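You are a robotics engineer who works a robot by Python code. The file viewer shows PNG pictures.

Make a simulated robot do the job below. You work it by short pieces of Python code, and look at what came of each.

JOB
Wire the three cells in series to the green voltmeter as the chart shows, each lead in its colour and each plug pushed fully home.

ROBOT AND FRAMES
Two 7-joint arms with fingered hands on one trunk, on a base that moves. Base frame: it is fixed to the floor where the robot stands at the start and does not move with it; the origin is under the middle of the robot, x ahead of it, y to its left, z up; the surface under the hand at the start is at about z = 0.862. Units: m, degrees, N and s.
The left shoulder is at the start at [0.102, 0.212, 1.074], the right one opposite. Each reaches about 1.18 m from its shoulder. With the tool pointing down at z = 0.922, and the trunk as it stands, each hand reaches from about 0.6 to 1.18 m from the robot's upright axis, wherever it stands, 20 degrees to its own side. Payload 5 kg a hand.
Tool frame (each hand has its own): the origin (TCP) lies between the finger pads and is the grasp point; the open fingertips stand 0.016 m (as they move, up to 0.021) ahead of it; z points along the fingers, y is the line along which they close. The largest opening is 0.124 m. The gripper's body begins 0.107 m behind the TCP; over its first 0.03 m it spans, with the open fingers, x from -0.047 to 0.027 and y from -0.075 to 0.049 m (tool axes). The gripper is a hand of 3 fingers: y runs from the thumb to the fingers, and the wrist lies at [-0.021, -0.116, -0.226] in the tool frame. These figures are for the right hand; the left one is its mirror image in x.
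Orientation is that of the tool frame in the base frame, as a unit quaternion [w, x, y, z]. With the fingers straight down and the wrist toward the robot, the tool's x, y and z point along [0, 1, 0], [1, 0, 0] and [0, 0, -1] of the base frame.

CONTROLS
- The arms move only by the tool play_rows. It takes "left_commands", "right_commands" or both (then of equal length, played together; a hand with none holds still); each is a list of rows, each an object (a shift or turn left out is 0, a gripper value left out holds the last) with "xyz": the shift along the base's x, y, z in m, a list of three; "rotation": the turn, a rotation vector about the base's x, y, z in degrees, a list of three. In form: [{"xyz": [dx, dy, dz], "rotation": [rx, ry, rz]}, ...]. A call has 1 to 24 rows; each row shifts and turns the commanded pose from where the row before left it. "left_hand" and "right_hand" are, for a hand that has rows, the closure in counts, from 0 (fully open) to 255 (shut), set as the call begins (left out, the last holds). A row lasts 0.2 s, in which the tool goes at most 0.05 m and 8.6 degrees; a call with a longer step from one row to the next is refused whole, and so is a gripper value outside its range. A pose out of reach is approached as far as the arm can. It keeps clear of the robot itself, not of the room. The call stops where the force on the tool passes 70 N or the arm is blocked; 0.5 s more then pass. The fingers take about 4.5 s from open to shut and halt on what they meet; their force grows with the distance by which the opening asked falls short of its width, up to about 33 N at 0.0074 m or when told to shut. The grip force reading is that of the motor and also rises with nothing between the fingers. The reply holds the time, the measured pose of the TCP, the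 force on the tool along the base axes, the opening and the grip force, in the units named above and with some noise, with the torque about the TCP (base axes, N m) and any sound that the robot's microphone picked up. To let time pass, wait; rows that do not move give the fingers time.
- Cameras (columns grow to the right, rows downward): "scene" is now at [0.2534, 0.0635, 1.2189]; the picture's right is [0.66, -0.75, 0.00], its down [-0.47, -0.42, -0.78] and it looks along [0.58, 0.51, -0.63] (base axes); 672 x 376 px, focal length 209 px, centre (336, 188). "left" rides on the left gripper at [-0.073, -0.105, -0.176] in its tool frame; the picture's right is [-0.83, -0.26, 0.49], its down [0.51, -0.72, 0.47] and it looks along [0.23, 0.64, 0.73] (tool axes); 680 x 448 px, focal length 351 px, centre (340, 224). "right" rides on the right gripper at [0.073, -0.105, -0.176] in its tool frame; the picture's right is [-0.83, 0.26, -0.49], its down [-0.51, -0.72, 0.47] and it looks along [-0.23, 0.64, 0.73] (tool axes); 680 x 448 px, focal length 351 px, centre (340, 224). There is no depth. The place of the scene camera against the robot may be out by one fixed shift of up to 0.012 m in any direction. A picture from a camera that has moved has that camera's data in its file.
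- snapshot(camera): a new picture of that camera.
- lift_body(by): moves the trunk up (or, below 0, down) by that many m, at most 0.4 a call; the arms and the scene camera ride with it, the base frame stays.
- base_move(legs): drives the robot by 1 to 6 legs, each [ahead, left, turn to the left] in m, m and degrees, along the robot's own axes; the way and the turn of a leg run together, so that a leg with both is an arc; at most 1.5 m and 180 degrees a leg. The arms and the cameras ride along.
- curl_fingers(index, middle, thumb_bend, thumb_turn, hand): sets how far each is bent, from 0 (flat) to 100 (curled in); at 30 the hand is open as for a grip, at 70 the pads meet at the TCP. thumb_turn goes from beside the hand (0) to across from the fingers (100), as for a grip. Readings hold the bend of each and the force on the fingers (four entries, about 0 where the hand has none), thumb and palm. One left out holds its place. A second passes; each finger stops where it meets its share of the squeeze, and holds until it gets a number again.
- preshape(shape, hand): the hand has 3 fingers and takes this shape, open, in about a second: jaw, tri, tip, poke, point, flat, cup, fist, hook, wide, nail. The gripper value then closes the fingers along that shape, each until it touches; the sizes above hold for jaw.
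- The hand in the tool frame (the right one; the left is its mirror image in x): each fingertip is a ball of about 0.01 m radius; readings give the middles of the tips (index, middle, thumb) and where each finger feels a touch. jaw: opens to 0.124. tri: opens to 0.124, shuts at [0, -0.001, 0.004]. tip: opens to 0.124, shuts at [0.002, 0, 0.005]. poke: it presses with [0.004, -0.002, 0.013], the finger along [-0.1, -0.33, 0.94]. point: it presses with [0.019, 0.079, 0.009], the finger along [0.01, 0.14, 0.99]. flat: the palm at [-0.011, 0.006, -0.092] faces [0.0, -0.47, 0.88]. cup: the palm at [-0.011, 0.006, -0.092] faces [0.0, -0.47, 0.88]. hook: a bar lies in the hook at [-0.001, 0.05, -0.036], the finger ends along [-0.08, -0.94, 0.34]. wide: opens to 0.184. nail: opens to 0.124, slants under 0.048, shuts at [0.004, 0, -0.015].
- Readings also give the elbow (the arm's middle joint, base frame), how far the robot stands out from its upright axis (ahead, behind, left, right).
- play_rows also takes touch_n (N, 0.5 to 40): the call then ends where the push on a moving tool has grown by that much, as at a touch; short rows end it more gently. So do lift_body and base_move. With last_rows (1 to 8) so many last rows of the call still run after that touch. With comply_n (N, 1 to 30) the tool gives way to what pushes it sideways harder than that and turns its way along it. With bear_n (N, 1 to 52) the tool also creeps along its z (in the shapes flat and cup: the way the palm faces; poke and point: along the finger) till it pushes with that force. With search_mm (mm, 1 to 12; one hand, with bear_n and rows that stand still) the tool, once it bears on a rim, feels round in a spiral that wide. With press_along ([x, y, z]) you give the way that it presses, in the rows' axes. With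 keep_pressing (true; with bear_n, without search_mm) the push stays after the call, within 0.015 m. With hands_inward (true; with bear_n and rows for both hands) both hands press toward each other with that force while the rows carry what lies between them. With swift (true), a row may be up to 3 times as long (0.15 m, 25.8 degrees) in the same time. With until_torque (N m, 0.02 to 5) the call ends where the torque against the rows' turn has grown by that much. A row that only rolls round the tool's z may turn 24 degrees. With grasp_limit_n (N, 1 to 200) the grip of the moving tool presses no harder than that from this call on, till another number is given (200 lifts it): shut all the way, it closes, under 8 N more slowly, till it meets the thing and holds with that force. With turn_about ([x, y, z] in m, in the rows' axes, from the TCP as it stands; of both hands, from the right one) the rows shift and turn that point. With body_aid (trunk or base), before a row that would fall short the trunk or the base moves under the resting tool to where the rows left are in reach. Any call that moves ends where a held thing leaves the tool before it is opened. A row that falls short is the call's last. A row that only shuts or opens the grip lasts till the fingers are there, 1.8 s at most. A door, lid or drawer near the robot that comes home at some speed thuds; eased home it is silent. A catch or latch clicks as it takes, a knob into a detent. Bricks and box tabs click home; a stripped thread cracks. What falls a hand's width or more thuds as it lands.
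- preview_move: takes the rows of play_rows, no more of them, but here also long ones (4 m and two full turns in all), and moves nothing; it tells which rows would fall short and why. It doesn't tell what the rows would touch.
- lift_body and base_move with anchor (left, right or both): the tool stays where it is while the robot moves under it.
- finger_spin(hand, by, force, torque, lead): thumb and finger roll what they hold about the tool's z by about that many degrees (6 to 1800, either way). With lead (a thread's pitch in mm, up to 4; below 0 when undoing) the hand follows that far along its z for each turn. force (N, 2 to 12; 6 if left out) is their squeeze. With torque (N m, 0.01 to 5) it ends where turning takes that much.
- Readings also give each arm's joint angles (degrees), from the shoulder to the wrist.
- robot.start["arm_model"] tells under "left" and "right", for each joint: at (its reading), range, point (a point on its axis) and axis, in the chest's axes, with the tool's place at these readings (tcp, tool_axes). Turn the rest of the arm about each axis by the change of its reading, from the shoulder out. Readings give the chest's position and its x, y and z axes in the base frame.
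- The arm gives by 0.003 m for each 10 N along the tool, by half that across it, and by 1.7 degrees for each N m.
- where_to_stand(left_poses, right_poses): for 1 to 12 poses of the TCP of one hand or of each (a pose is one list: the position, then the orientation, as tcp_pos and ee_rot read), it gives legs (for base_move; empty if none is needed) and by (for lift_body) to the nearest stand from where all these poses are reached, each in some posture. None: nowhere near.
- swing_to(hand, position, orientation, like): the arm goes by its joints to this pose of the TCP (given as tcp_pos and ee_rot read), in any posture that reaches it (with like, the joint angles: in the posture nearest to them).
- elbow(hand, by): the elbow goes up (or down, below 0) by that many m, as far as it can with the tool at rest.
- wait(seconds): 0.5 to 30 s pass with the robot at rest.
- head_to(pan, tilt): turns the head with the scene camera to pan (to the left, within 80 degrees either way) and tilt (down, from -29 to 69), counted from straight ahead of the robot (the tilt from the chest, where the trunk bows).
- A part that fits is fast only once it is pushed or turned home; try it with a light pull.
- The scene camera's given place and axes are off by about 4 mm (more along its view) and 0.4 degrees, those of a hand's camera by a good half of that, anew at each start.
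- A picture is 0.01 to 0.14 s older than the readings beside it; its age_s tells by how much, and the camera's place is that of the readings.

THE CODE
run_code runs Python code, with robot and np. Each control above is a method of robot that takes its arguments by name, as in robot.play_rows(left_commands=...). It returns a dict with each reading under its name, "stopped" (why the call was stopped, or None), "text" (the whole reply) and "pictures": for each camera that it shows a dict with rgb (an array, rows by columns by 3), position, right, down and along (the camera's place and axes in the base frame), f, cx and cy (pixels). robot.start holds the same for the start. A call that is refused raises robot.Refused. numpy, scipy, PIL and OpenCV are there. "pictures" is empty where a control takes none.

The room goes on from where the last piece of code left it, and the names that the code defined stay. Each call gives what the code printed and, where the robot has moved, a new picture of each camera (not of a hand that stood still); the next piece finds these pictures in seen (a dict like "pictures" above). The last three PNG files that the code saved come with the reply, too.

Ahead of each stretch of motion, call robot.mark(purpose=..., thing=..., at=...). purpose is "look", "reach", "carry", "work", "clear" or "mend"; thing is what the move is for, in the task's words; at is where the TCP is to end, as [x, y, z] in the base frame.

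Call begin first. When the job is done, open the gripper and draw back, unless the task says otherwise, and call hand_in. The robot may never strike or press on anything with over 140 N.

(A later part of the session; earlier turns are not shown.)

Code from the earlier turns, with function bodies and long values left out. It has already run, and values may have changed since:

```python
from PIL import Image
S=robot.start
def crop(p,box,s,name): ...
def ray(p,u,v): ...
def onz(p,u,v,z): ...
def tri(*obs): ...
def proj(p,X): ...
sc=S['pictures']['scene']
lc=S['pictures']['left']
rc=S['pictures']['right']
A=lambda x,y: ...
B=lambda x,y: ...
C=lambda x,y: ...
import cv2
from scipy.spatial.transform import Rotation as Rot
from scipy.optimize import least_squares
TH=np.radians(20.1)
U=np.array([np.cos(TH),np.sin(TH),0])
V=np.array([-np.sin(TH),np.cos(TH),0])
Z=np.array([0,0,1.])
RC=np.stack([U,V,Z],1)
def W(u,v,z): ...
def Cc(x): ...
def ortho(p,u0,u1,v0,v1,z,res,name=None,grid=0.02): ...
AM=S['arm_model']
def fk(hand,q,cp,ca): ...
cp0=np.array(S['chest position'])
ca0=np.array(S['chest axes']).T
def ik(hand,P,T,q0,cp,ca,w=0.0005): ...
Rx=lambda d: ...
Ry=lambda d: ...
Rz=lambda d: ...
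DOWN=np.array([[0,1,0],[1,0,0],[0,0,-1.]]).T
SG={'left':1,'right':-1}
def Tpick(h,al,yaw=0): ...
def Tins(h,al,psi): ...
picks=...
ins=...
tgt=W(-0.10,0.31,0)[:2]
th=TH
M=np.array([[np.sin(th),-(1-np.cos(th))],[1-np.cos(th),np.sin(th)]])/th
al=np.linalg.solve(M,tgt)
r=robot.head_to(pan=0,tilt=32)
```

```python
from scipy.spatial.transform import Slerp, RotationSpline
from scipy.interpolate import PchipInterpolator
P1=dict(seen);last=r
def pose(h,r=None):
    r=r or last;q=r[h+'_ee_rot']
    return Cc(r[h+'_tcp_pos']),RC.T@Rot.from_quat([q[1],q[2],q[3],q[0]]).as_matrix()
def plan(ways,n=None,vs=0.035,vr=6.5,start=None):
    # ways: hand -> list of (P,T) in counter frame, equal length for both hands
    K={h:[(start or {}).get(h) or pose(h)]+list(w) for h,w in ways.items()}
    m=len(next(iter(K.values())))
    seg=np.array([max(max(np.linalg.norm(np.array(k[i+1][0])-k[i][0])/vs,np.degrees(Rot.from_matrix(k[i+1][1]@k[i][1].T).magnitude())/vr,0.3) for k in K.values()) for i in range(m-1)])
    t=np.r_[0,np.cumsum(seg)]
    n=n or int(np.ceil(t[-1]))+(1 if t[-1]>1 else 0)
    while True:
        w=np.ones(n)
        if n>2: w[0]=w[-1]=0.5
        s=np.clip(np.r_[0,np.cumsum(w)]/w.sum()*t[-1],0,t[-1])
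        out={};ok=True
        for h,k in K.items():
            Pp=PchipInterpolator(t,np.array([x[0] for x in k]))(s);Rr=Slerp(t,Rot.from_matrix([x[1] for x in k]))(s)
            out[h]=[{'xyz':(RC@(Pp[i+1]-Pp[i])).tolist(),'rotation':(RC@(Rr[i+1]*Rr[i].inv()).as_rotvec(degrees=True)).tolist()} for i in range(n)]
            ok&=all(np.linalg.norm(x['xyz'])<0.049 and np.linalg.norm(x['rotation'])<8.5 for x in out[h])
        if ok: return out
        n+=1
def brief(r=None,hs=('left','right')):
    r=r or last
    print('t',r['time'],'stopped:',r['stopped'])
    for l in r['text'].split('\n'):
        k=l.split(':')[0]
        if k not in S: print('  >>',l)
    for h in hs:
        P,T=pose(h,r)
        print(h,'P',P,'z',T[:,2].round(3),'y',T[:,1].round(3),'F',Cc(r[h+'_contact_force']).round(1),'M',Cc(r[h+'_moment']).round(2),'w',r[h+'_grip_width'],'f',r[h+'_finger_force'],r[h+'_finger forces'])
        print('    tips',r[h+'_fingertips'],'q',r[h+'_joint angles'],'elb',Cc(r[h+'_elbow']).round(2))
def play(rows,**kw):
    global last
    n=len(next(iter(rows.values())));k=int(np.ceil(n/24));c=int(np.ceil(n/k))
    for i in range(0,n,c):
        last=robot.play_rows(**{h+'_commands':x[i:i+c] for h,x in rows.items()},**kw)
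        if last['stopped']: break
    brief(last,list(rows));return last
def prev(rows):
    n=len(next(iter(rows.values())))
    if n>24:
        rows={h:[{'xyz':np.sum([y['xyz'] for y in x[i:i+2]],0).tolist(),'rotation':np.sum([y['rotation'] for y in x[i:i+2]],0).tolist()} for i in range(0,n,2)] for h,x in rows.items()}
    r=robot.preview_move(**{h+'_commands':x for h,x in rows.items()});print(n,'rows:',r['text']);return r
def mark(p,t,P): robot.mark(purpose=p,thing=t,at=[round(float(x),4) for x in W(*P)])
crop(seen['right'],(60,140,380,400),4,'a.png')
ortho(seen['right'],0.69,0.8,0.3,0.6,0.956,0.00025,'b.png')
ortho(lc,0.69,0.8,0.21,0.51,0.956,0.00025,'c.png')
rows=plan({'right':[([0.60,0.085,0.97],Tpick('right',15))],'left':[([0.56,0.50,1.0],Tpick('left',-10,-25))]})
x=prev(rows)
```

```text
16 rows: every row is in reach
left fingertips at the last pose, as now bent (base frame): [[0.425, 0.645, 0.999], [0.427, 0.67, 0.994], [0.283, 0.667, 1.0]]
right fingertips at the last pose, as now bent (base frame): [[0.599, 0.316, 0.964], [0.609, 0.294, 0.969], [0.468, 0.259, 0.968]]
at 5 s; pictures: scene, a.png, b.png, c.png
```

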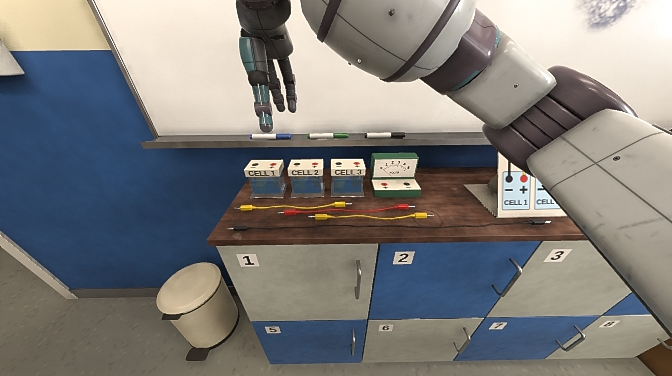

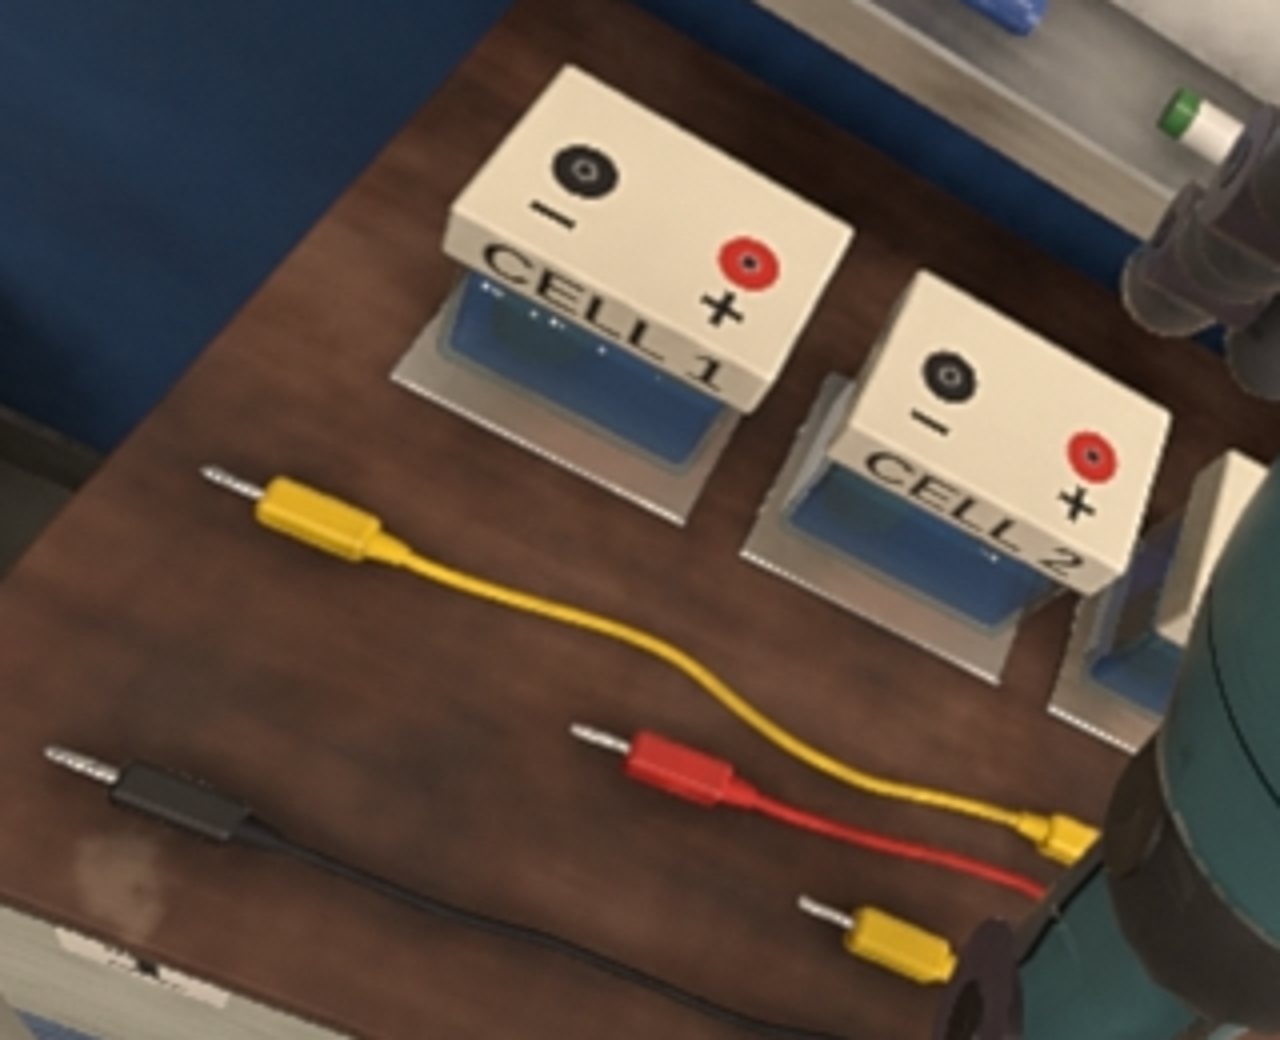

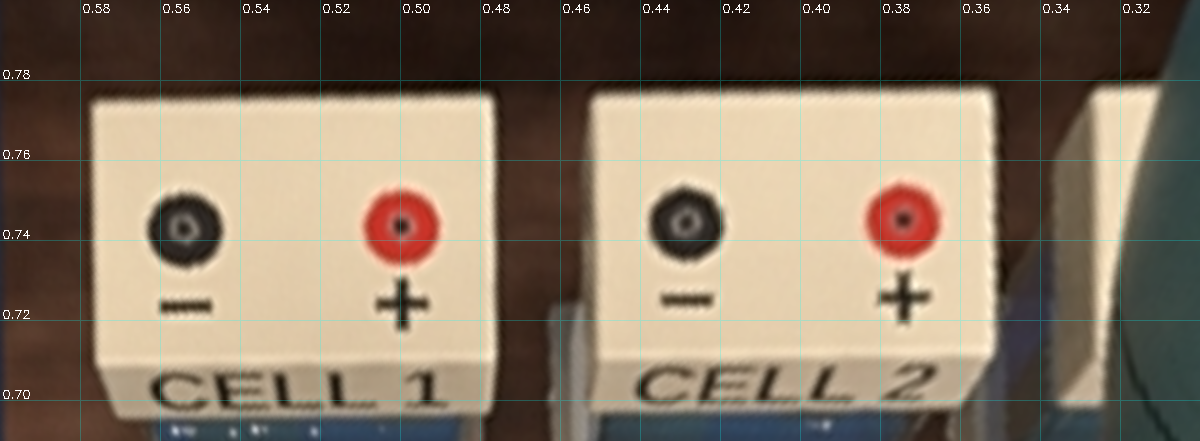

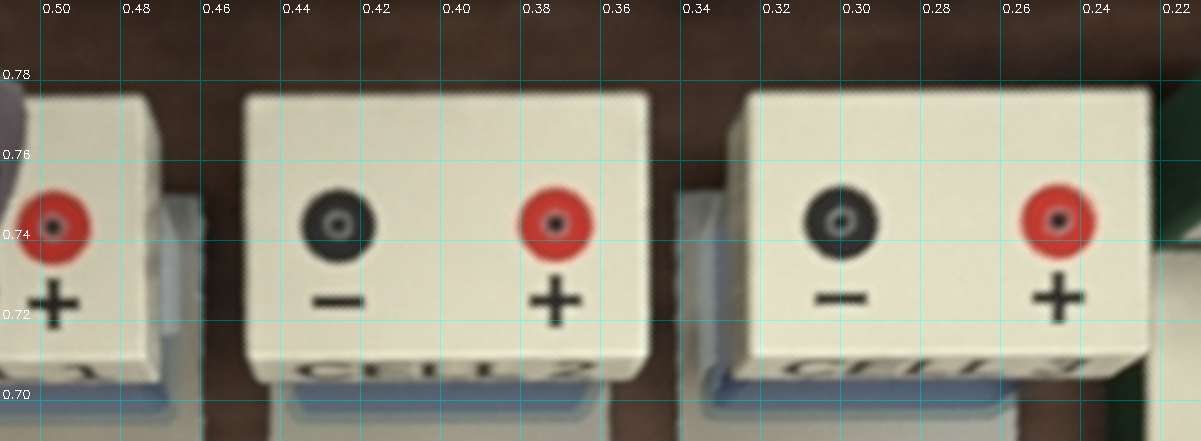

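```python
mark('reach','yellow lead',[0.60,0.085,0.97])
r=robot.preshape(shape='nail',hand='right');last=robot.preshape(shape='tip',hand='left');brief()
rows=plan({'right':[([0.60,0.085,0.97],Tpick('right',15))],'left':[([0.56,0.50,1.0],Tpick('left',-10,-25))]})
r=play(rows,left_hand=200,right_hand=200)
print(r['left_bend'],r['right_bend'])
```

```text
t 6.7 stopped: None
left P [0.437  0.9724 1.1761] z [ 0.002  0.001 -1.   ] y [ 1.    -0.007  0.002] F [-0.4 -0.4  0.2] M [-0.01  0.03  0.  ] w 0.1162 f 0.1 [0.0, 0.0, 0.0, 0.0, 0.0, 0.1]
    tips [[-0.001, 0.0712, 0.0031], [0.0131, -0.0036, -0.054], [0.0001, -0.0716, 0.0025]] q [42.3, 85.6, 43.9, 98.2, 88.0, -102.8, 5.3] elb [0.04 1.   1.06]
right P [0.586  0.4219 1.1405] z [ 0.  0. -1.] y [ 1.    -0.007  0.   ] F [-0.4 -0.7  0. ] M [0.   0.01 0.01] w 0.1165 f 0.0 [0.0, 0.1, 0.0, 0.1, 0.0, 0.0]
    tips [[0.0007, 0.0712, 0.0028], [-0.013, -0.0033, -0.057], [0.0003, -0.072, 0.0023]] q [133.8, 13.4, -60.6, 103.0, 63.7, -115.2, 75.9] elb [0.47 0.01 1.15]
t 10.4 stopped: None
  >> left joints allow a turn about the tool's z of: [200.0, -140.0]
  >> right joints allow a turn about the tool's z of: [120.0, -220.0]
right P [0.6014 0.083  0.9709] z [-0.003 -0.256 -0.967] y [ 1.     0.    -0.003] F [-0.1  0.5 -0.9] M [0.01 0.06 0.01] w 0.0264 f 0.1 [0.0, 0.1, 0.1, 0.0, 0.0, 0.0]
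    tips [[0.0048, 0.024, -0.0148], [-0.013, -0.0033, -0.057], [0.0031, -0.0248, -0.0167]] q [137.3, 55.1, -85.6, 123.6, 62.8, -94.5, 59.9] elb [ 0.3  -0.27  1.13]
left P [0.558  0.4981 1.0013] z [-0.078 -0.155 -0.985] y [ 0.907 -0.421 -0.005] F [-0.1 -0.7 -0.2] M [0.02 0.02 0.01] w 0.025 f 0.0 [0.0, 0.0, 0.0, 0.0, 0.0, 0.1]
    tips [[-0.0012, 0.0234, 0.0055], [0.0126, -0.0042, -0.0559], [0.0003, -0.0241, 0.0042]] q [7.3, 123.5, 37.0, 122.8, 105.5, -40.2, 33.2] elb [0.17 0.91 1.3 ]
[61.0, 93.0, 63.0, 100.0] [71.0, 93.0, 50.0, 100.0]
at 10 s; pictures: scene, right, left
```

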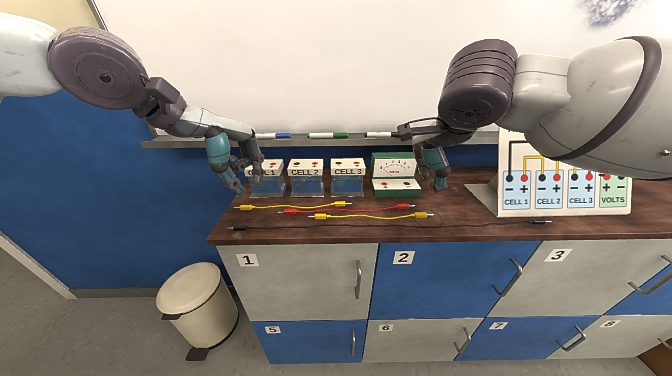

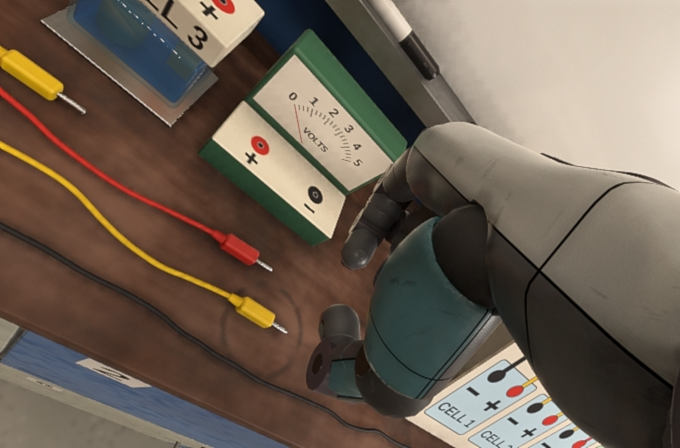

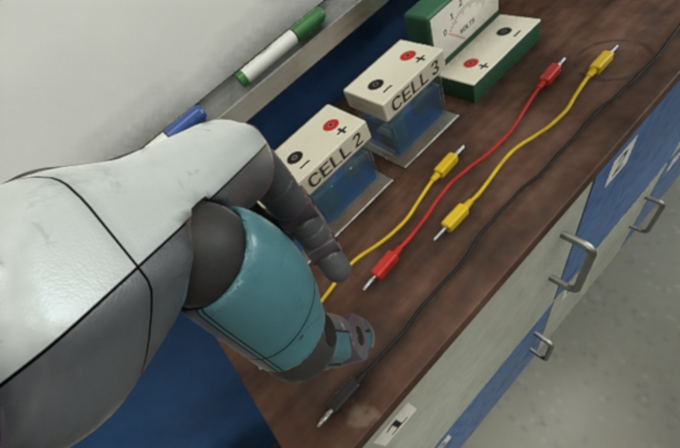

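```python
P2=dict(seen);r2=last
def ccam(p):
    q=dict(p)
    for k in ('position','right','down','along'): q[k]=Cc(p[k])
    return q
def tcam(p,h,r=None):
    P,T=pose(h,r);q=ccam(p)
    q['position']=T.T@(q['position']-P)
    for k in ('right','down','along'): q[k]=T.T@q[k]
    return q
def plane_view(c,O,e1,e2,r1,r2,res,grid=0.01):
    a=np.arange(r1[0],r1[1],res);b=np.arange(r2[0],r2[1],res);aa,bb=np.meshgrid(a,b)
    X=np.array(O)+aa[...,None]*np.array(e1)+bb[...,None]*np.array(e2)-c['position']
    d=X@c['along'];d=np.where(d>0.01,d,1e-6)
    im=cv2.remap(np.ascontiguousarray(c['rgb']),(c['cx']+c['f']*(X@c['right'])/d-.5).astype('f'),(c['cy']+c['f']*(X@c['down'])/d-.5).astype('f'),cv2.INTER_CUBIC)
    ov=im.copy()
    for g in np.arange(np.ceil(r1[0]/grid)*grid,r1[1],grid):
        x=int(round((g-r1[0])/res));cv2.line(ov,(x,0),(x,9999),(0,255,255),1)
        for i in (im,ov): cv2.putText(i,'%d'%round(g*1000),(x+2,12),0,0.4,(255,255,255),1)
    for g in np.arange(np.ceil(r2[0]/grid)*grid,r2[1],grid):
        y=int(round((g-r2[0])/res));cv2.line(ov,(0,y),(9999,y),(0,255,255),1)
        for i in (im,ov): cv2.putText(i,'%d'%round(g*1000),(2,y-2),0,0.4,(255,255,255),1)
    return cv2.addWeighted(im,0.8,ov,0.2,0)
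gam=lambda im,g=0.6:(255*(im/255.)**g).astype('uint8')
a=plane_view(tcam(seen['right'],'right'),[0.008,0,0],[0,1,0],[0,0,1],(-0.07,0.09),(-0.11,0.04),0.00025)
b=plane_view(tcam(seen['left'],'left'),[-0.005,0,0],[0,1,0],[0,0,1],(-0.07,0.09),(-0.11,0.04),0.00025)
Image.fromarray(gam(np.hstack([a,b]))).save('a.png')
def cr(p,box,s): return np.array(Image.fromarray(p['rgb']).crop(box).resize(((box[2]-box[0])*s,(box[3]-box[1])*s),Image.BICUBIC))
Image.fromarray(gam(np.hstack([cr(seen['right'],(290,150,440,420),4),cr(seen['left'],(240,150,390,420),4)]))).save('b.png')
Image.fromarray(gam(np.hstack([cr(seen['scene'],(140,70,290,210),6),cr(seen['scene'],(380,70,480,210),6)]))).save('c.png')
print({k:v for k,v in tcam(seen['right'],'right').items() if k!='rgb'});print({k:v for k,v in tcam(seen['left'],'left').items() if k!='rgb'})
print({k:v for k,v in tcam(rc,'right',S).items() if k!='rgb'});print({k:v for k,v in tcam(lc,'left',S).items() if k!='rgb'})
```

```text
{'position': array([ 0.0744, -0.1068, -0.1768]), 'right': array([-0.8309,  0.2602, -0.4918]), 'down': array([-0.5059, -0.7215,  0.4729]), 'along': array([-0.2318,  0.6417,  0.7311]), 'f': 350.7, 'cx': 340.0, 'cy': 224.0, 'age_s': 0.029}
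{'position': array([-0.0715, -0.1029, -0.1752]), 'right': array([-0.8311, -0.2612,  0.4909]), 'down': array([ 0.5052, -0.7233,  0.4706]), 'along': array([0.2321, 0.6393, 0.7332]), 'f': 350.7, 'cx': 340.0, 'cy': 224.0, 'age_s': 0.029}
{'position': array([ 0.0762, -0.1051, -0.1749]), 'right': array([-0.8303,  0.2607, -0.4927]), 'down': array([-0.5065, -0.7215,  0.472 ]), 'along': array([-0.2325,  0.6414,  0.7311]), 'f': 350.7, 'cx': 340.0, 'cy': 224.0, 'age_s': 0.023}
{'position': array([-0.073 , -0.1031, -0.1758]), 'right': array([-0.8292, -0.2612,  0.4941]), 'down': array([ 0.5082, -0.7205,  0.4719]), 'along': array([0.2327, 0.6423, 0.7302]), 'f': 350.7, 'cx': 340.0, 'cy': 224.0, 'age_s': 0.022}
at 10 s; pictures: a.png, b.png, c.png
```

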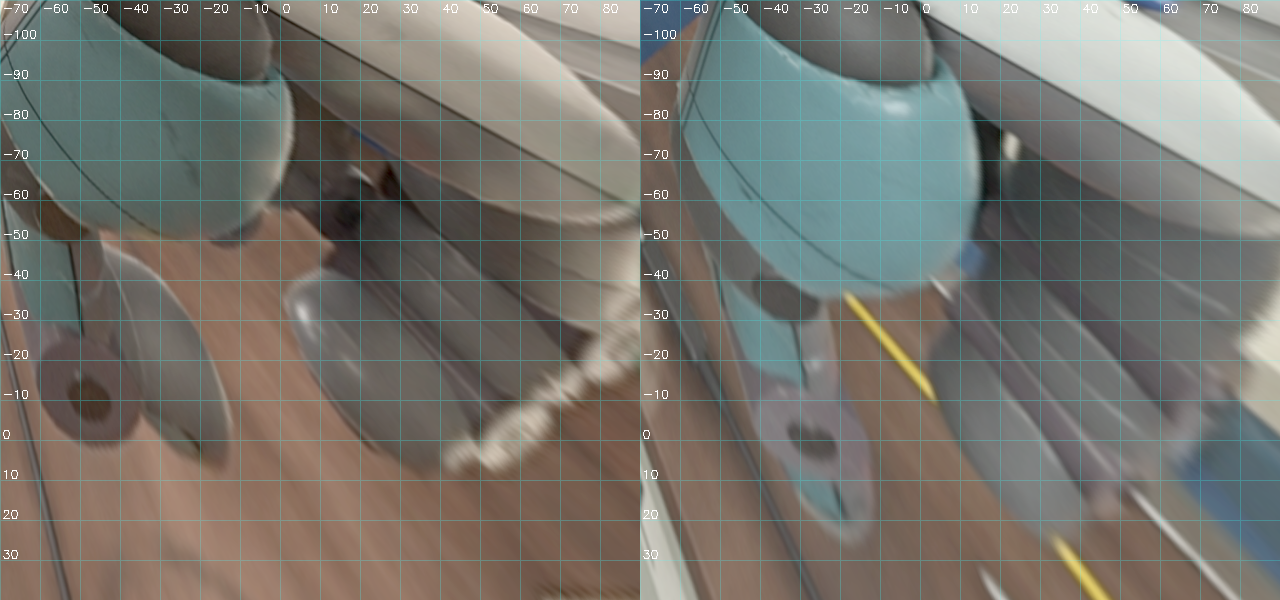

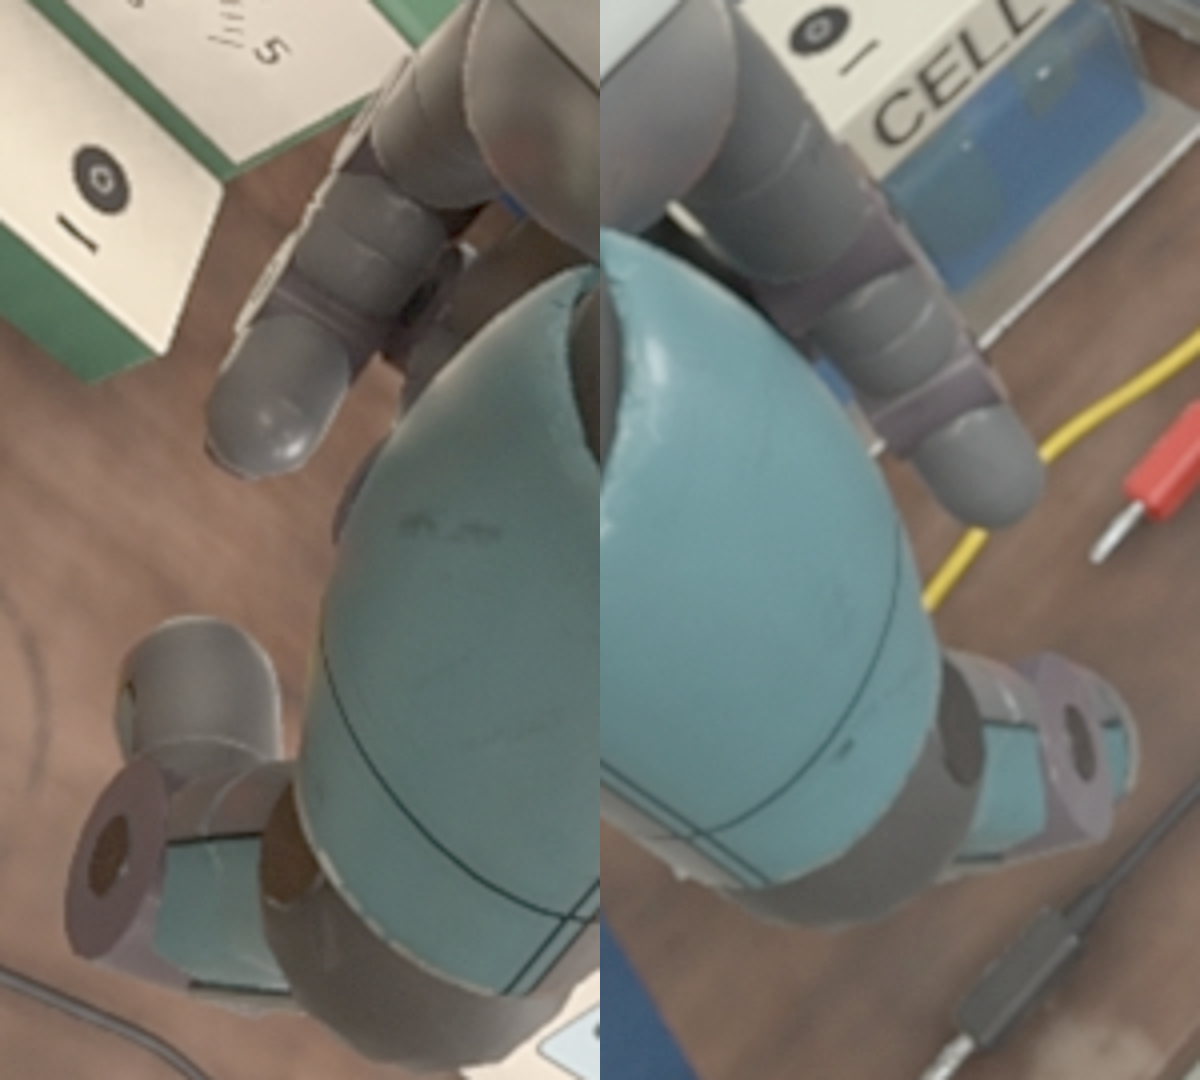

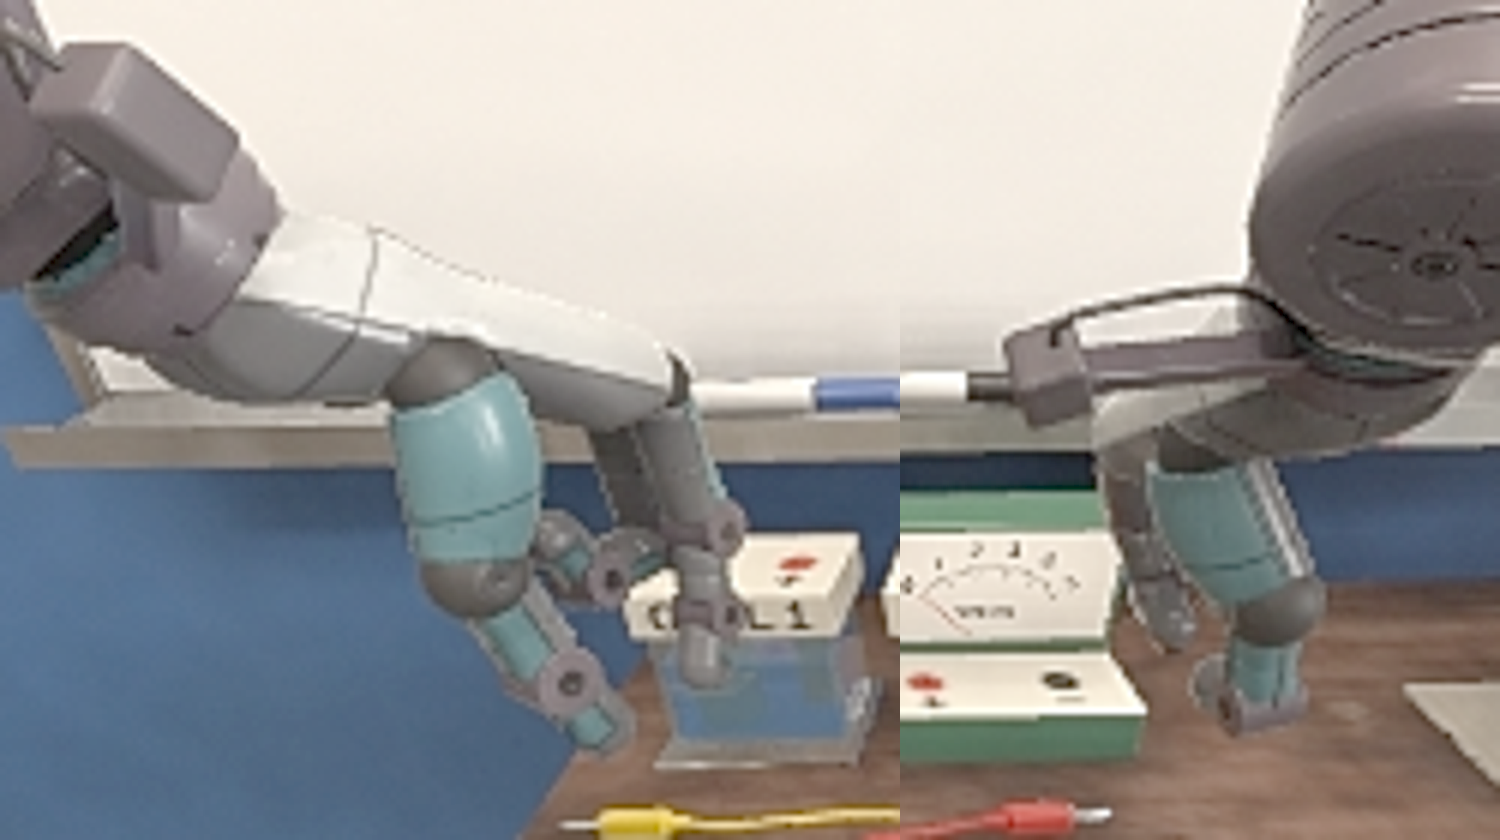

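```python
for i in range(4):
    s=robot.snapshot(camera='right');p=s['pictures']['right'];print(p['position'],np.round(p['along'],4),s.get('right_tcp_pos'),s.get('time'))
print(s['text'])
def chest(r=None):
    r=r or last
    return Cc(r['chest position']),RC.T@np.array(r['chest axes']).T
cp,ca=chest();print(cp)
for h in ('left','right'):
    print(h,fk(h,last[h+'_joint angles'],cp,ca)[0],pose(h)[0])
rng=np.random.default_rng(0)
for h in ('left','right'):
  for al in (30,45):
    for (u,v) in picks[h]:
        q,e,mg=ik(h,np.array([u,v,0.875]),Tpick(h,al),np.array(last[h+'_joint angles']),cp,ca)
        rows=plan({h:[([u,v,0.875],Tpick(h,al))]})
        t=robot.preview_move(**{h+'_commands':rows[h]})['text']
        print(h,al,u,v,q.round(),round(e,3),round(mg),fk(h,q,cp,ca)[2][3].round(2),t.split('\n')[0][:250])
```

```text
[0.3961 0.3581 1.1231] [ 0.7423 -0.1662 -0.6492] None None
[0.3961 0.3581 1.1231] [ 0.7423 -0.1662 -0.6492] None None
[0.3961 0.3581 1.1231] [ 0.7423 -0.1662 -0.6492] None None
[0.3961 0.3581 1.1231] [ 0.7423 -0.1662 -0.6492] None None
taken
[-0.0136  0.3092  1.0852]
left [0.5582 0.4979 1.0018] [0.558  0.4981 1.0013]
right [0.5995 0.0821 0.9717] [0.6014 0.083  0.9709]
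left 30 0.652 0.56 [-26. 135.  58. 118.  56. -84.  67.] 0.0 12 [0.34 0.84 1.22] every row is in reach
left 30 0.627 0.436 [-32. 147.  67. 118.  59. -93.  75.] 0.001 0 [0.4  0.75 1.21] every row is in reach
left 30 0.606 0.35 [ -51.  147.   90.  120.   50. -105.   70.] 0.339 0 [0.43 0.75 1.09] left hand would fall short: row 8, 9 (row 8: joint 2 at its end (1 is at the shoulder); short by 0.019 m and 5.0 degrees; another posture of the arm reaches the last pose; with body_aid the robot looks for a place from which the rows are in reach)
left 30 0.57 0.545 [-22. 134.  55. 130.  57. -88.  75.] 0.0 13 [0.32 0.84 1.24] every row is in reach
left 45 0.652 0.56 [-29. 141.  58. 117.  51. -96.  64.] 0.001 6 [0.37 0.79 1.21] every row is in reach
left 45 0.627 0.436 [ -52.  147.   87.  117.   42. -115.   58.] 0.148 0 [0.43 0.75 1.08] left hand would fall short: row 10, 11 (row 10: joint 2, 6 at its end (1 is at the shoulder); short by 0.005 m and 2.0 degrees; another posture of the arm reaches the last pose; with body_aid the robot looks for a place from which the rows are in rea
left 45 0.606 0.35 [ -53.  147.   90.  122.   43. -109.   62.] 0.676 0 [0.43 0.75 1.07] left hand would fall short: row 8, 9, 10, 11 (row 8: joint 2 at its end (1 is at the shoulder); short by 0.006 m and 1.0 degrees; another posture of the arm reaches the last pose; with body_aid the robot looks for a place from which the rows are in r
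left 45 0.57 0.545 [ -25.  142.   55.  128.   54. -100.   73.] 0.001 5 [0.36 0.79 1.24] every row is in reach
right 30 0.66 0.296 [ 141.   20. -105.  105.   59.  -99.   74.] 0.0 16 [ 0.45 -0.03  1.17] every row is in reach
right 30 0.652 0.12 [134.  42. -98. 116.  49. -99.  62.] 0.0 16 [ 0.38 -0.2   1.12] every row is in reach
right 30 0.614 0.08 [ 133.   48.  -96.  123.   48. -100.   61.] 0.0 15 [ 0.34 -0.24  1.11] every row is in reach
right 30 0.585 -0.1 [116.  71. -77. 126.  43. -92.  42.] 0.0 18 [ 0.19 -0.34  1.05] every row is in reach
right 45 0.66 0.296 [ 145.   11. -114.  101.   62. -104.   71.] 0.0 11 [0.46 0.04 1.21] every row is in reach
right 45 0.652 0.12 [ 140.   34. -109.  114.   48. -105.   61.] 0.0 10 [ 0.41 -0.14  1.16] every row is in reach
right 45 0.614 0.08 [ 140.   40. -109.  121.   46. -107.   61.] 0.0 8 [ 0.38 -0.19  1.15] every row is in reach
right 45 0.585 -0.1 [ 121.   66.  -86.  128.   32. -102.   39.] 0.0 13 [ 0.23 -0.33  1.05] every row is in reach
at 10 s; pictures: scene
```

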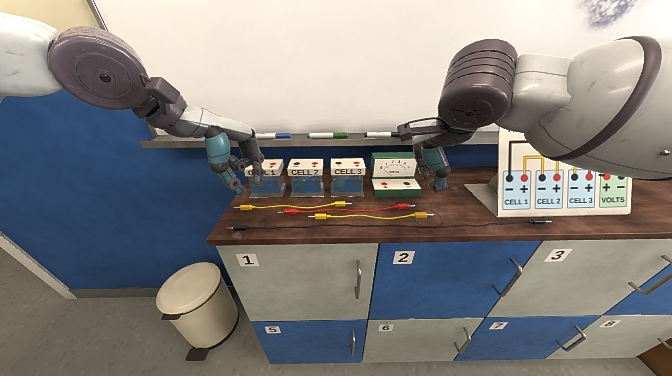

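```python
from scipy import ndimage as ndi
SOCK={'c1-':[0.743,0.553,0.957],'c1+':[0.7433,0.4985,0.957],'c2-':[0.744,0.427,0.957],'c2+':[0.7445,0.373,0.957],'c3-':[0.745,0.301,0.957],'c3+':[0.7455,0.247,0.957],'v+':[0.731,0.160,0.894],'v-':[0.7315,0.091,0.894]}
SOCK={k:np.array(v) for k,v in SOCK.items()}
def det(c,X,dbg=False):
    uv=proj(c,X)
    if (X-c['position'])@c['along']<0.05 or not(6<uv[0]<c['rgb'].shape[1]-6 and 6<uv[1]<c['rgb'].shape[0]-6): return None
    res=0.0002;X=np.array(X,float)
    for it in range(3):
        a=np.arange(-90,91)*res;aa,bb=np.meshgrid(a,a)
        Y=X+np.stack([aa,bb,0*aa],-1)-c['position'];d=Y@c['along']
        im=cv2.remap(np.ascontiguousarray(c['rgb']),(c['cx']+c['f']*(Y@c['right'])/d-.5).astype('f'),(c['cy']+c['f']*(Y@c['down'])/d-.5).astype('f'),cv2.INTER_LINEAR)
        g=im[...,1].astype(float);rr=np.hypot(aa,bb)
        hi=np.percentile(g[rr<0.017],85);lo=np.percentile(g[rr<0.012],10)
        if hi-lo<50: return None
        m=ndi.binary_fill_holes(g<(hi+lo)/2);m=ndi.binary_opening(m,iterations=8)
        L,n=ndi.label(m)
        if n==0: return None
        k=1+np.argmax([((L==i+1)&(rr<0.009)).sum() for i in range(n)]);m=L==k
        X=X+np.array([aa[m].mean(),bb[m].mean(),0])
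    ev=2*np.sqrt(np.linalg.eigvalsh(np.cov(aa[m],bb[m])))
    if dbg: print(ev)
    if not(0.0083<ev[0] and ev[1]<0.0101 and ev[1]-ev[0]<0.0009): return None
    return proj(c,X)
OBS=[];CAL={k:np.zeros(6) for k in ('left','right','scene')}
def cal(p,name,x=None):
    x=CAL[name] if x is None else x
    c=ccam(p);R=np.stack([c['right'],c['down'],c['along']],1)
    c['position']=c['position']+R@x[:3];R=R@Rot.from_rotvec(x[3:]).as_matrix()
    c['right'],c['down'],c['along']=R.T
    return c
def addobs(pics,tag,names=('left','right','scene')):
    for n in names:
        if n not in pics: continue
        p=pics[n]
        if any(o[1]==n and np.linalg.norm(np.array(o[2]['position'])-p['position'])<0.002 and np.linalg.norm(np.array(o[2]['along'])-p['along'])<0.005 for o in OBS): continue
        c=cal(p,n);got=[]
        for k,X in SOCK.items():
            uv=det(c,X)
            if uv is not None: OBS.append((tag,n,{a:b for a,b in p.items() if a!='rgb'},k,uv));got.append(k)
        print(tag,n,got)
addobs(S['pictures'],'S',('left',));addobs(P1,'P1');addobs(P2,'P2')
def ba(v=True):
    ks=list(SOCK);cn=list(CAL)
    def f(x):
        out=[];X=x[18:42].reshape(8,3)
        for tag,n,p,k,uv in OBS:
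            i=cn.index(n);c=cal(p,n,x[6*i:6*i+6]);Y=X[ks.index(k)]
            if tag=='S': Y=Y+x[42:45]
            out+=list((proj(c,Y)-uv)/0.3)
        for i,n in enumerate(cn):
            out+=list(x[6*i:6*i+3]/(0.008 if n=='scene' else 0.002))+list(x[6*i+3:6*i+6]/np.radians(0.4 if n=='scene' else 0.25))
        out+=list(x[42:45]/0.002)
        out+=list((X[1:6,2]-X[0,2])/0.0001)+[(X[6,2]-X[7,2])/0.0001]
        return np.array(out)
    x0=np.r_[np.concatenate([CAL[n] for n in cn]),np.concatenate([SOCK[k] for k in ks]),0,0,0]
    s=least_squares(f,x0,x_scale=0.001,loss='soft_l1',f_scale=2.0);x=s.x;sd=np.sqrt(np.diag(np.linalg.pinv(s.jac.T@s.jac)))
    for i,n in enumerate(cn):
        CAL[n]=x[6*i:6*i+6]
        if v: print(n,(CAL[n][:3]*1000).round(1),np.degrees(CAL[n][3:]).round(2),(sd[6*i:6*i+3]*1000).round(1))
    for i,k in enumerate(ks):
        SOCK[k]=x[18+3*i:21+3*i]
        if v: print(k,SOCK[k],(sd[18+3*i:21+3*i]*1000).round(1))
    e=s.fun[:2*len(OBS)]*0.3;print('rms px',e.std().round(2),'max',abs(e).max().round(2),'n',len(OBS),x[42:45])
ba()
```

```text
S left ['c1+', 'c2-', 'c2+', 'c3-', 'c3+', 'v+', 'v-']
P1 left ['c1-']
P1 right ['c1-', 'c1+', 'c2-', 'c2+', 'v-']
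P1 scene ['c1-', 'c3-', 'v+', 'v-']
P2 left ['c2-', 'c2+', 'c3-', 'c3+', 'v+', 'v-']
P2 right ['v+', 'v-']
left [ 0.1 -0.3  0.6] [-0.15 -0.19 -0.  ] [1.4 1.5 1.5]
right [0.7 0.  0.2] [-0.21  0.12  0.13] [1.4 1.5 1.4]
scene [-2.4  5.9 -8. ] [-0.14 -0.15  0.25] [4.  4.2 2.1]
c1- [0.7417 0.5514 0.9567] [1.9 1.6 1.8]
c1+ [0.7423 0.4975 0.9567] [1.8 1.5 1.8]
c2- [0.7428 0.4265 0.9567] [1.8 1.4 1.8]
c2+ [0.7433 0.3725 0.9567] [1.8 1.4 1.8]
c3- [0.7439 0.3015 0.9567] [1.8 1.4 1.8]
c3+ [0.7444 0.2476 0.9567] [1.9 1.4 1.8]
v+ [0.7301 0.16   0.8915] [1.8 1.3 2.1]
v- [0.7307 0.09   0.8914] [1.9 1.3 2.1]
rms px 0.05 max 0.14 n 25 [0.0008 0.0002 0.0008]
at 10 s; pictures: none, as the robot has not moved
```

```python
from scipy.spatial import ConvexHull
DIM=dict(L=0.030,w=0.012,h=0.012,r=0.002,pin=0.018,pr=0.0018,bl=0.012,b0=0.004,b1=0.0027)
def fib(n):
    i=np.arange(n)+.5;ph=np.arccos(1-2*i/n);t=np.pi*(1+5**.5)*i
    return np.stack([np.cos(t)*np.sin(ph),np.sin(t)*np.sin(ph),np.cos(ph)],1)
SPH=np.vstack([fib(40),np.eye(3),-np.eye(3)]);CIR=np.stack([np.zeros(16),np.cos(np.arange(16)*np.pi/8),np.sin(np.arange(16)*np.pi/8)],1)
def parts(D=None):
    D=D or DIM;e=np.array([D['L'],D['w'],D['h']])/2-D['r'];ex=np.array([1.,0,0])
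    body=np.vstack([np.array([i,j,k])*e+SPH*D['r'] for i in(-1,1) for j in(-1,1) for k in(-1,1)])
    boot=np.vstack([CIR*D['b0']-ex*D['L']/2,CIR*D['b1']-ex*(D['L']/2+D['bl'])])
    pin=np.vstack([CIR*D['pr']+ex*D['L']/2,SPH*D['pr']+ex*(D['L']/2+D['pin']-D['pr'])])
    return body,boot,pin
def projs(c,X):
    d=X-c['position'];z=d@c['along']
    return np.stack([c['cx']+c['f']*(d@c['right'])/z,c['cy']+c['f']*(d@c['down'])/z],-1)
def sdf(c,X,pix):
    H=ConvexHull(projs(c,X));return (pix@H.equations[:,:2].T+H.equations[:,2]).max(1)
def colmap(rgb,col):
    f=rgb.astype(float);R,G,B=f[...,0],f[...,1],f[...,2]
    return {'y':G-0.3*B,'r':R-G,'k':-R}[col]
def fitflat(cams,col,u,v,yaw,z0=0.868,freez=True,dims=False):
    data=[]
    def pose_(x): return np.array(x[:3]),Rz(np.degrees(x[3]*50))
    def dm(x): return dict(DIM,L=x[4],w=x[5],h=x[6],r=x[7]) if dims else DIM
    x=np.array([u,v,z0,np.radians(yaw)/50,DIM['L'],DIM['w'],DIM['h'],DIM['r']])
    for it in range(3):
        P,R=pose_(x);b,bo,pi=[p@R.T+P for p in parts(dm(x))];data=[]
        for c in cams:
            uv=projs(c,P);gx,gy=np.meshgrid(np.arange(int(uv[0])-60,int(uv[0])+60),np.arange(int(uv[1])-60,int(uv[1])+60))
            ij=np.stack([gx.ravel(),gy.ravel()],1);ij=ij[(ij>=0).all(1)&(ij[:,0]<c['rgb'].shape[1])&(ij[:,1]<c['rgb'].shape[0])];pix=ij+.5
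            s=sdf(c,b,pix);k=(s<(8,4,3)[it])&((sdf(c,pi,pix)>2.5)|(s<-2))&((sdf(c,bo,pix)>2)|(s<-2))
            val=colmap(c['rgb'],col)[ij[k,1],ij[k,0]];lo=np.median(val[s[k]>1.5]);hi=np.percentile(val[s[k]<-1.2],30 if it else 70)
            data.append((c,pix[k],np.clip((val-lo)/(hi-lo),0,1)))
        def f(y):
            P,R=pose_(y);b=parts(dm(y))[0]@R.T+P
            return np.r_[np.concatenate([1/(1+np.exp(np.clip(sdf(c,b,pix)/(1.5,0.6,0.5)[it],-30,30)))-val for c,pix,val in data]),(y[2]-z0)*(10 if freez else 1e5),(y[4:]-x[4:])*10]
        s=least_squares(lambda d:f(x+d*1e-3-1e-3),np.ones(8),diff_step=0.02,max_nfev=25);x=x+s.x*1e-3-1e-3
    print('plug',x[:3],'yaw',np.degrees(x[3]*50).round(1),(x[4:]*1000).round(1) if dims else '','rms',s.fun.std().round(3))
    return pose_(x)
def view(c,X,half=50,s=6,plugs=(),pts=(),lines=(),balls=(),g=0.75):
    uv=projs(c,np.array(X,float));x0,y0=int(uv[0])-half,int(uv[1])-half
    im=np.ascontiguousarray(gam(cr(c,(x0,y0,x0+2*half,y0+2*half),s),g));tp=lambda Y:((projs(c,np.array(Y,float))-[x0,y0])*s-.5).round().astype(np.int32)
    for P,R in plugs:
        for p in parts(): cv2.polylines(im,[cv2.convexHull(tp(p@R.T+P))],True,(0,255,255),1,cv2.LINE_AA)
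    for Y in pts: cv2.drawMarker(im,tuple(int(a) for a in tp(Y)),(0,255,0),cv2.MARKER_CROSS,11,1)
    for l in lines: cv2.polylines(im,[tp(l)],False,(255,0,255),1,cv2.LINE_AA)
    for Y,r_ in balls: cv2.polylines(im,[cv2.convexHull(tp(fib(400)*r_+Y))],True,(255,128,0),1,cv2.LINE_AA)
    return im
def save(ims,n): Image.fromarray(np.hstack(ims)).save(n)
r1,r2c,l2,l1=cal(P1['right'],'right'),cal(P2['right'],'right'),cal(P2['left'],'left'),cal(P1['left'],'left')
Y2R=fitflat([r2c,l2],'y',0.613,0.081,-88,dims=True)
Y1R=fitflat([r2c,l2],'y',0.66,0.297,-88,dims=True)
Y2L=fitflat([r1,l2],'y',0.606,0.35,90,dims=True)
Y1L=fitflat([r1,l1],'y',0.652,0.563,88,dims=True)
save([view(r2c,Y2R[0],plugs=[Y2R]),view(r2c,Y1R[0]-[0,0.01,0],plugs=[Y1R])],'a.png')
save([view(l2,Y2L[0],30,10,plugs=[Y2L]),view(r1,Y1L[0],30,10,plugs=[Y1L])],'b.png')
save([view(r2c,Y1R[0]-[0,0.01,0],50,10)],'c.png')
```

```text
plug [0.6067 0.0843 0.8698] yaw -89.2 [31.9 12.1 12.   3.6] rms 0.12
plug [0.6594 0.2991 0.8689] yaw -87.3 [32.  11.9 11.8  2.9] rms 0.076
plug [0.606  0.3504 0.8676] yaw 90.7 [28.5 11.8  7.3  0.6] rms 0.077
plug [0.6473 0.5658 0.8682] yaw 93.1 [30.9 11.9 10.6  2.3] rms 0.085
at 10 s; pictures: a.png, b.png, c.png
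```

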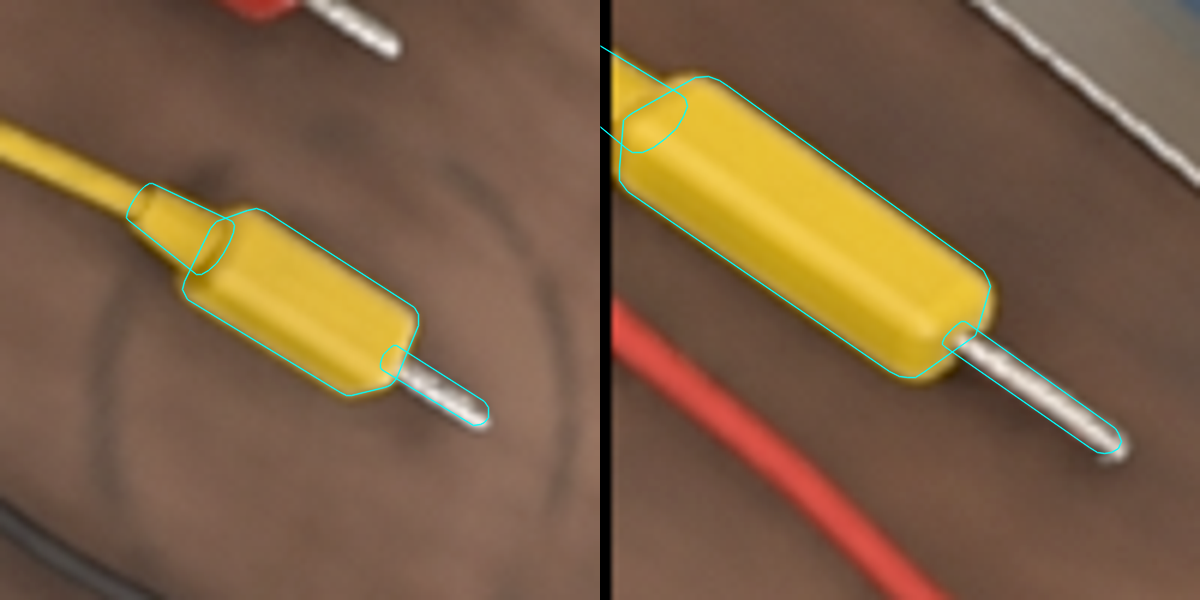

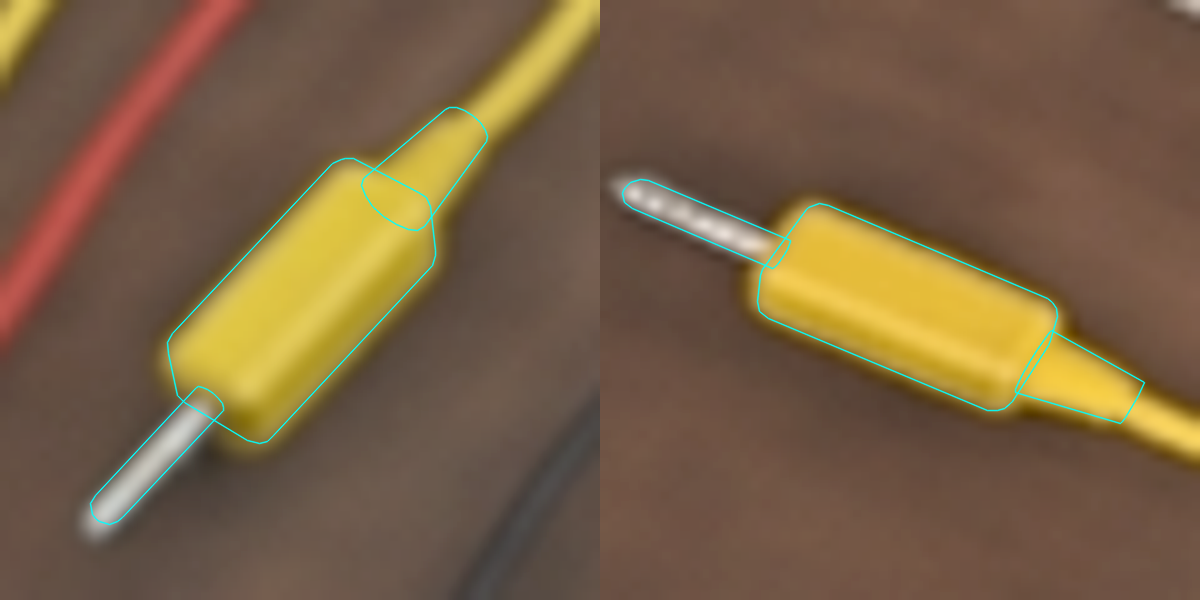

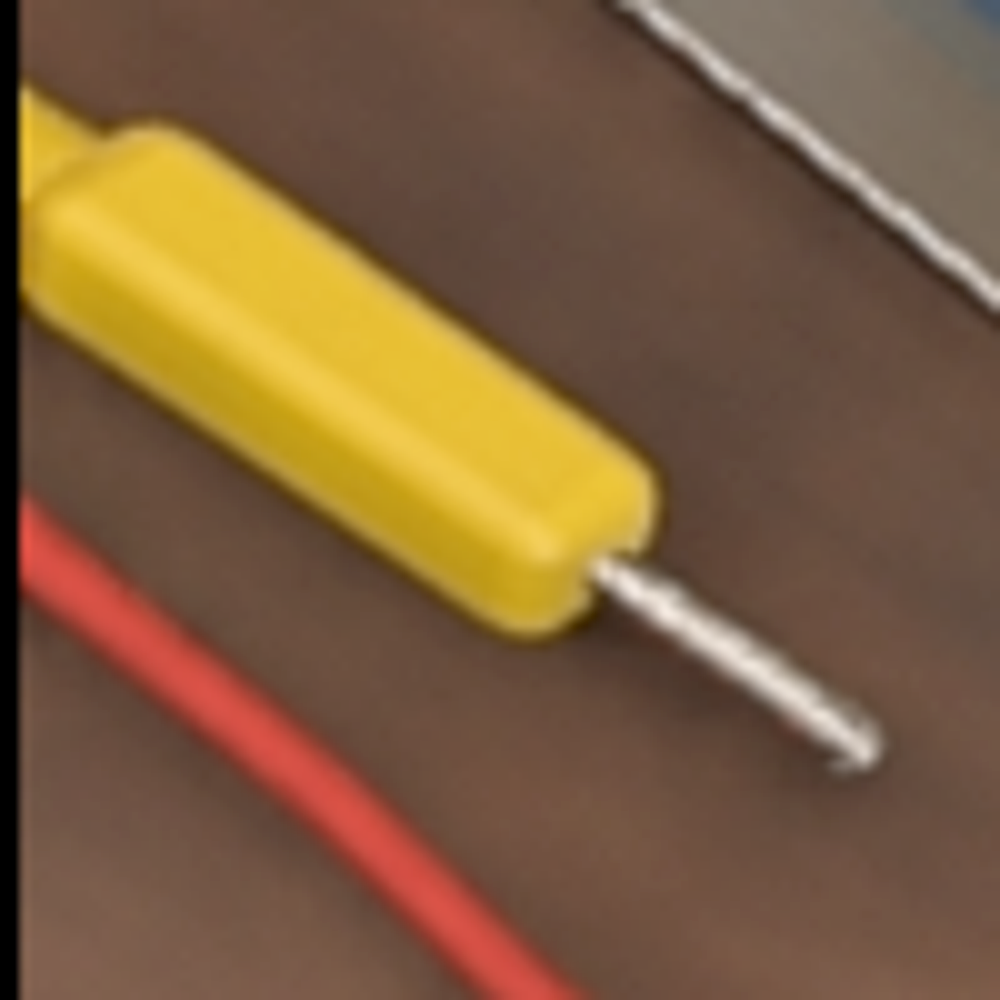

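```python
DIM.update(L=0.032,r=0.0025,pin=0.0182)
LOG=[]
def logr(r,pics=None):
    pics=pics or r['pictures']
    for h in ('left','right'):
        if h in pics:
            c=tcam(pics[h],h,r);LOG.append((h,c['position'],np.stack([c['right'],c['down'],c['along']],1)))
logr(S);logr(r2,P2);print(r2['pictures'].keys())
def cpose(h,p):
    t=np.mean([l[1] for l in LOG if l[0]==h],0);R=Rot.from_matrix([l[2] for l in LOG if l[0]==h]).mean().as_matrix()
    c=ccam(p);T=np.stack([c['right'],c['down'],c['along']],1)@R.T
    T=Rot.from_matrix(T).as_matrix()
    return c['position']-T@t,T
def now(h): return cpose(h,robot.snapshot(camera=h)['pictures'][h])
def snaps(): return {n:robot.snapshot(camera=n)['pictures'][n] for n in ('left','right','scene')}
def play(rows,**kw):
    global last
    n=len(next(iter(rows.values())));k=int(np.ceil(n/24));c=int(np.ceil(n/k))
    for i in range(0,n,c):
        last=robot.play_rows(**{h+'_commands':x[i:i+c] for h,x in rows.items()},**kw)
        if last['stopped']: break
    logr(last,last['pictures'] or {h:robot.snapshot(camera=h)['pictures'][h] for h in ('left','right')})
    brief(last,list(rows));return last
AL=40
G={'right':np.array([0.0006,0,0.005]),'left':np.array([-0.0006,0,0.005])}
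T=Rz(2)@Ry(-3)@Tpick('right',AL);P=np.array([0.607,0.084,0.897])-T@G['right']
mark('reach','yellow lead plug',P-[0,0,0.025])
last=robot.preshape(shape='tip',hand='right')
rows=plan({'right':[(P,T)]},n=17)
r=play(rows,right_hand=204)
```

```text
dict_keys([])
t 15.2 stopped: None
  >> right joints allow a turn about the tool's z of: [100.0, -240.0]
right P [0.6058 0.0874 0.899 ] z [ 0.061 -0.643 -0.763] y [0.998 0.036 0.05 ] F [-0.5  0.5  0. ] M [-0.03  0.04 -0.01] w 0.0251 f 0.2 [0.0, 0.0, 0.0, 0.0, 0.0, 0.0]
    tips [[0.0019, 0.0219, 0.0046], [-0.013, -0.0033, -0.057], [-0.0002, -0.0222, 0.0042]] q [135.7, 44.4, -99.6, 125.4, 43.7, -107.6, 59.5] elb [ 0.36 -0.21  1.13]
at 15 s; pictures: scene, right
```

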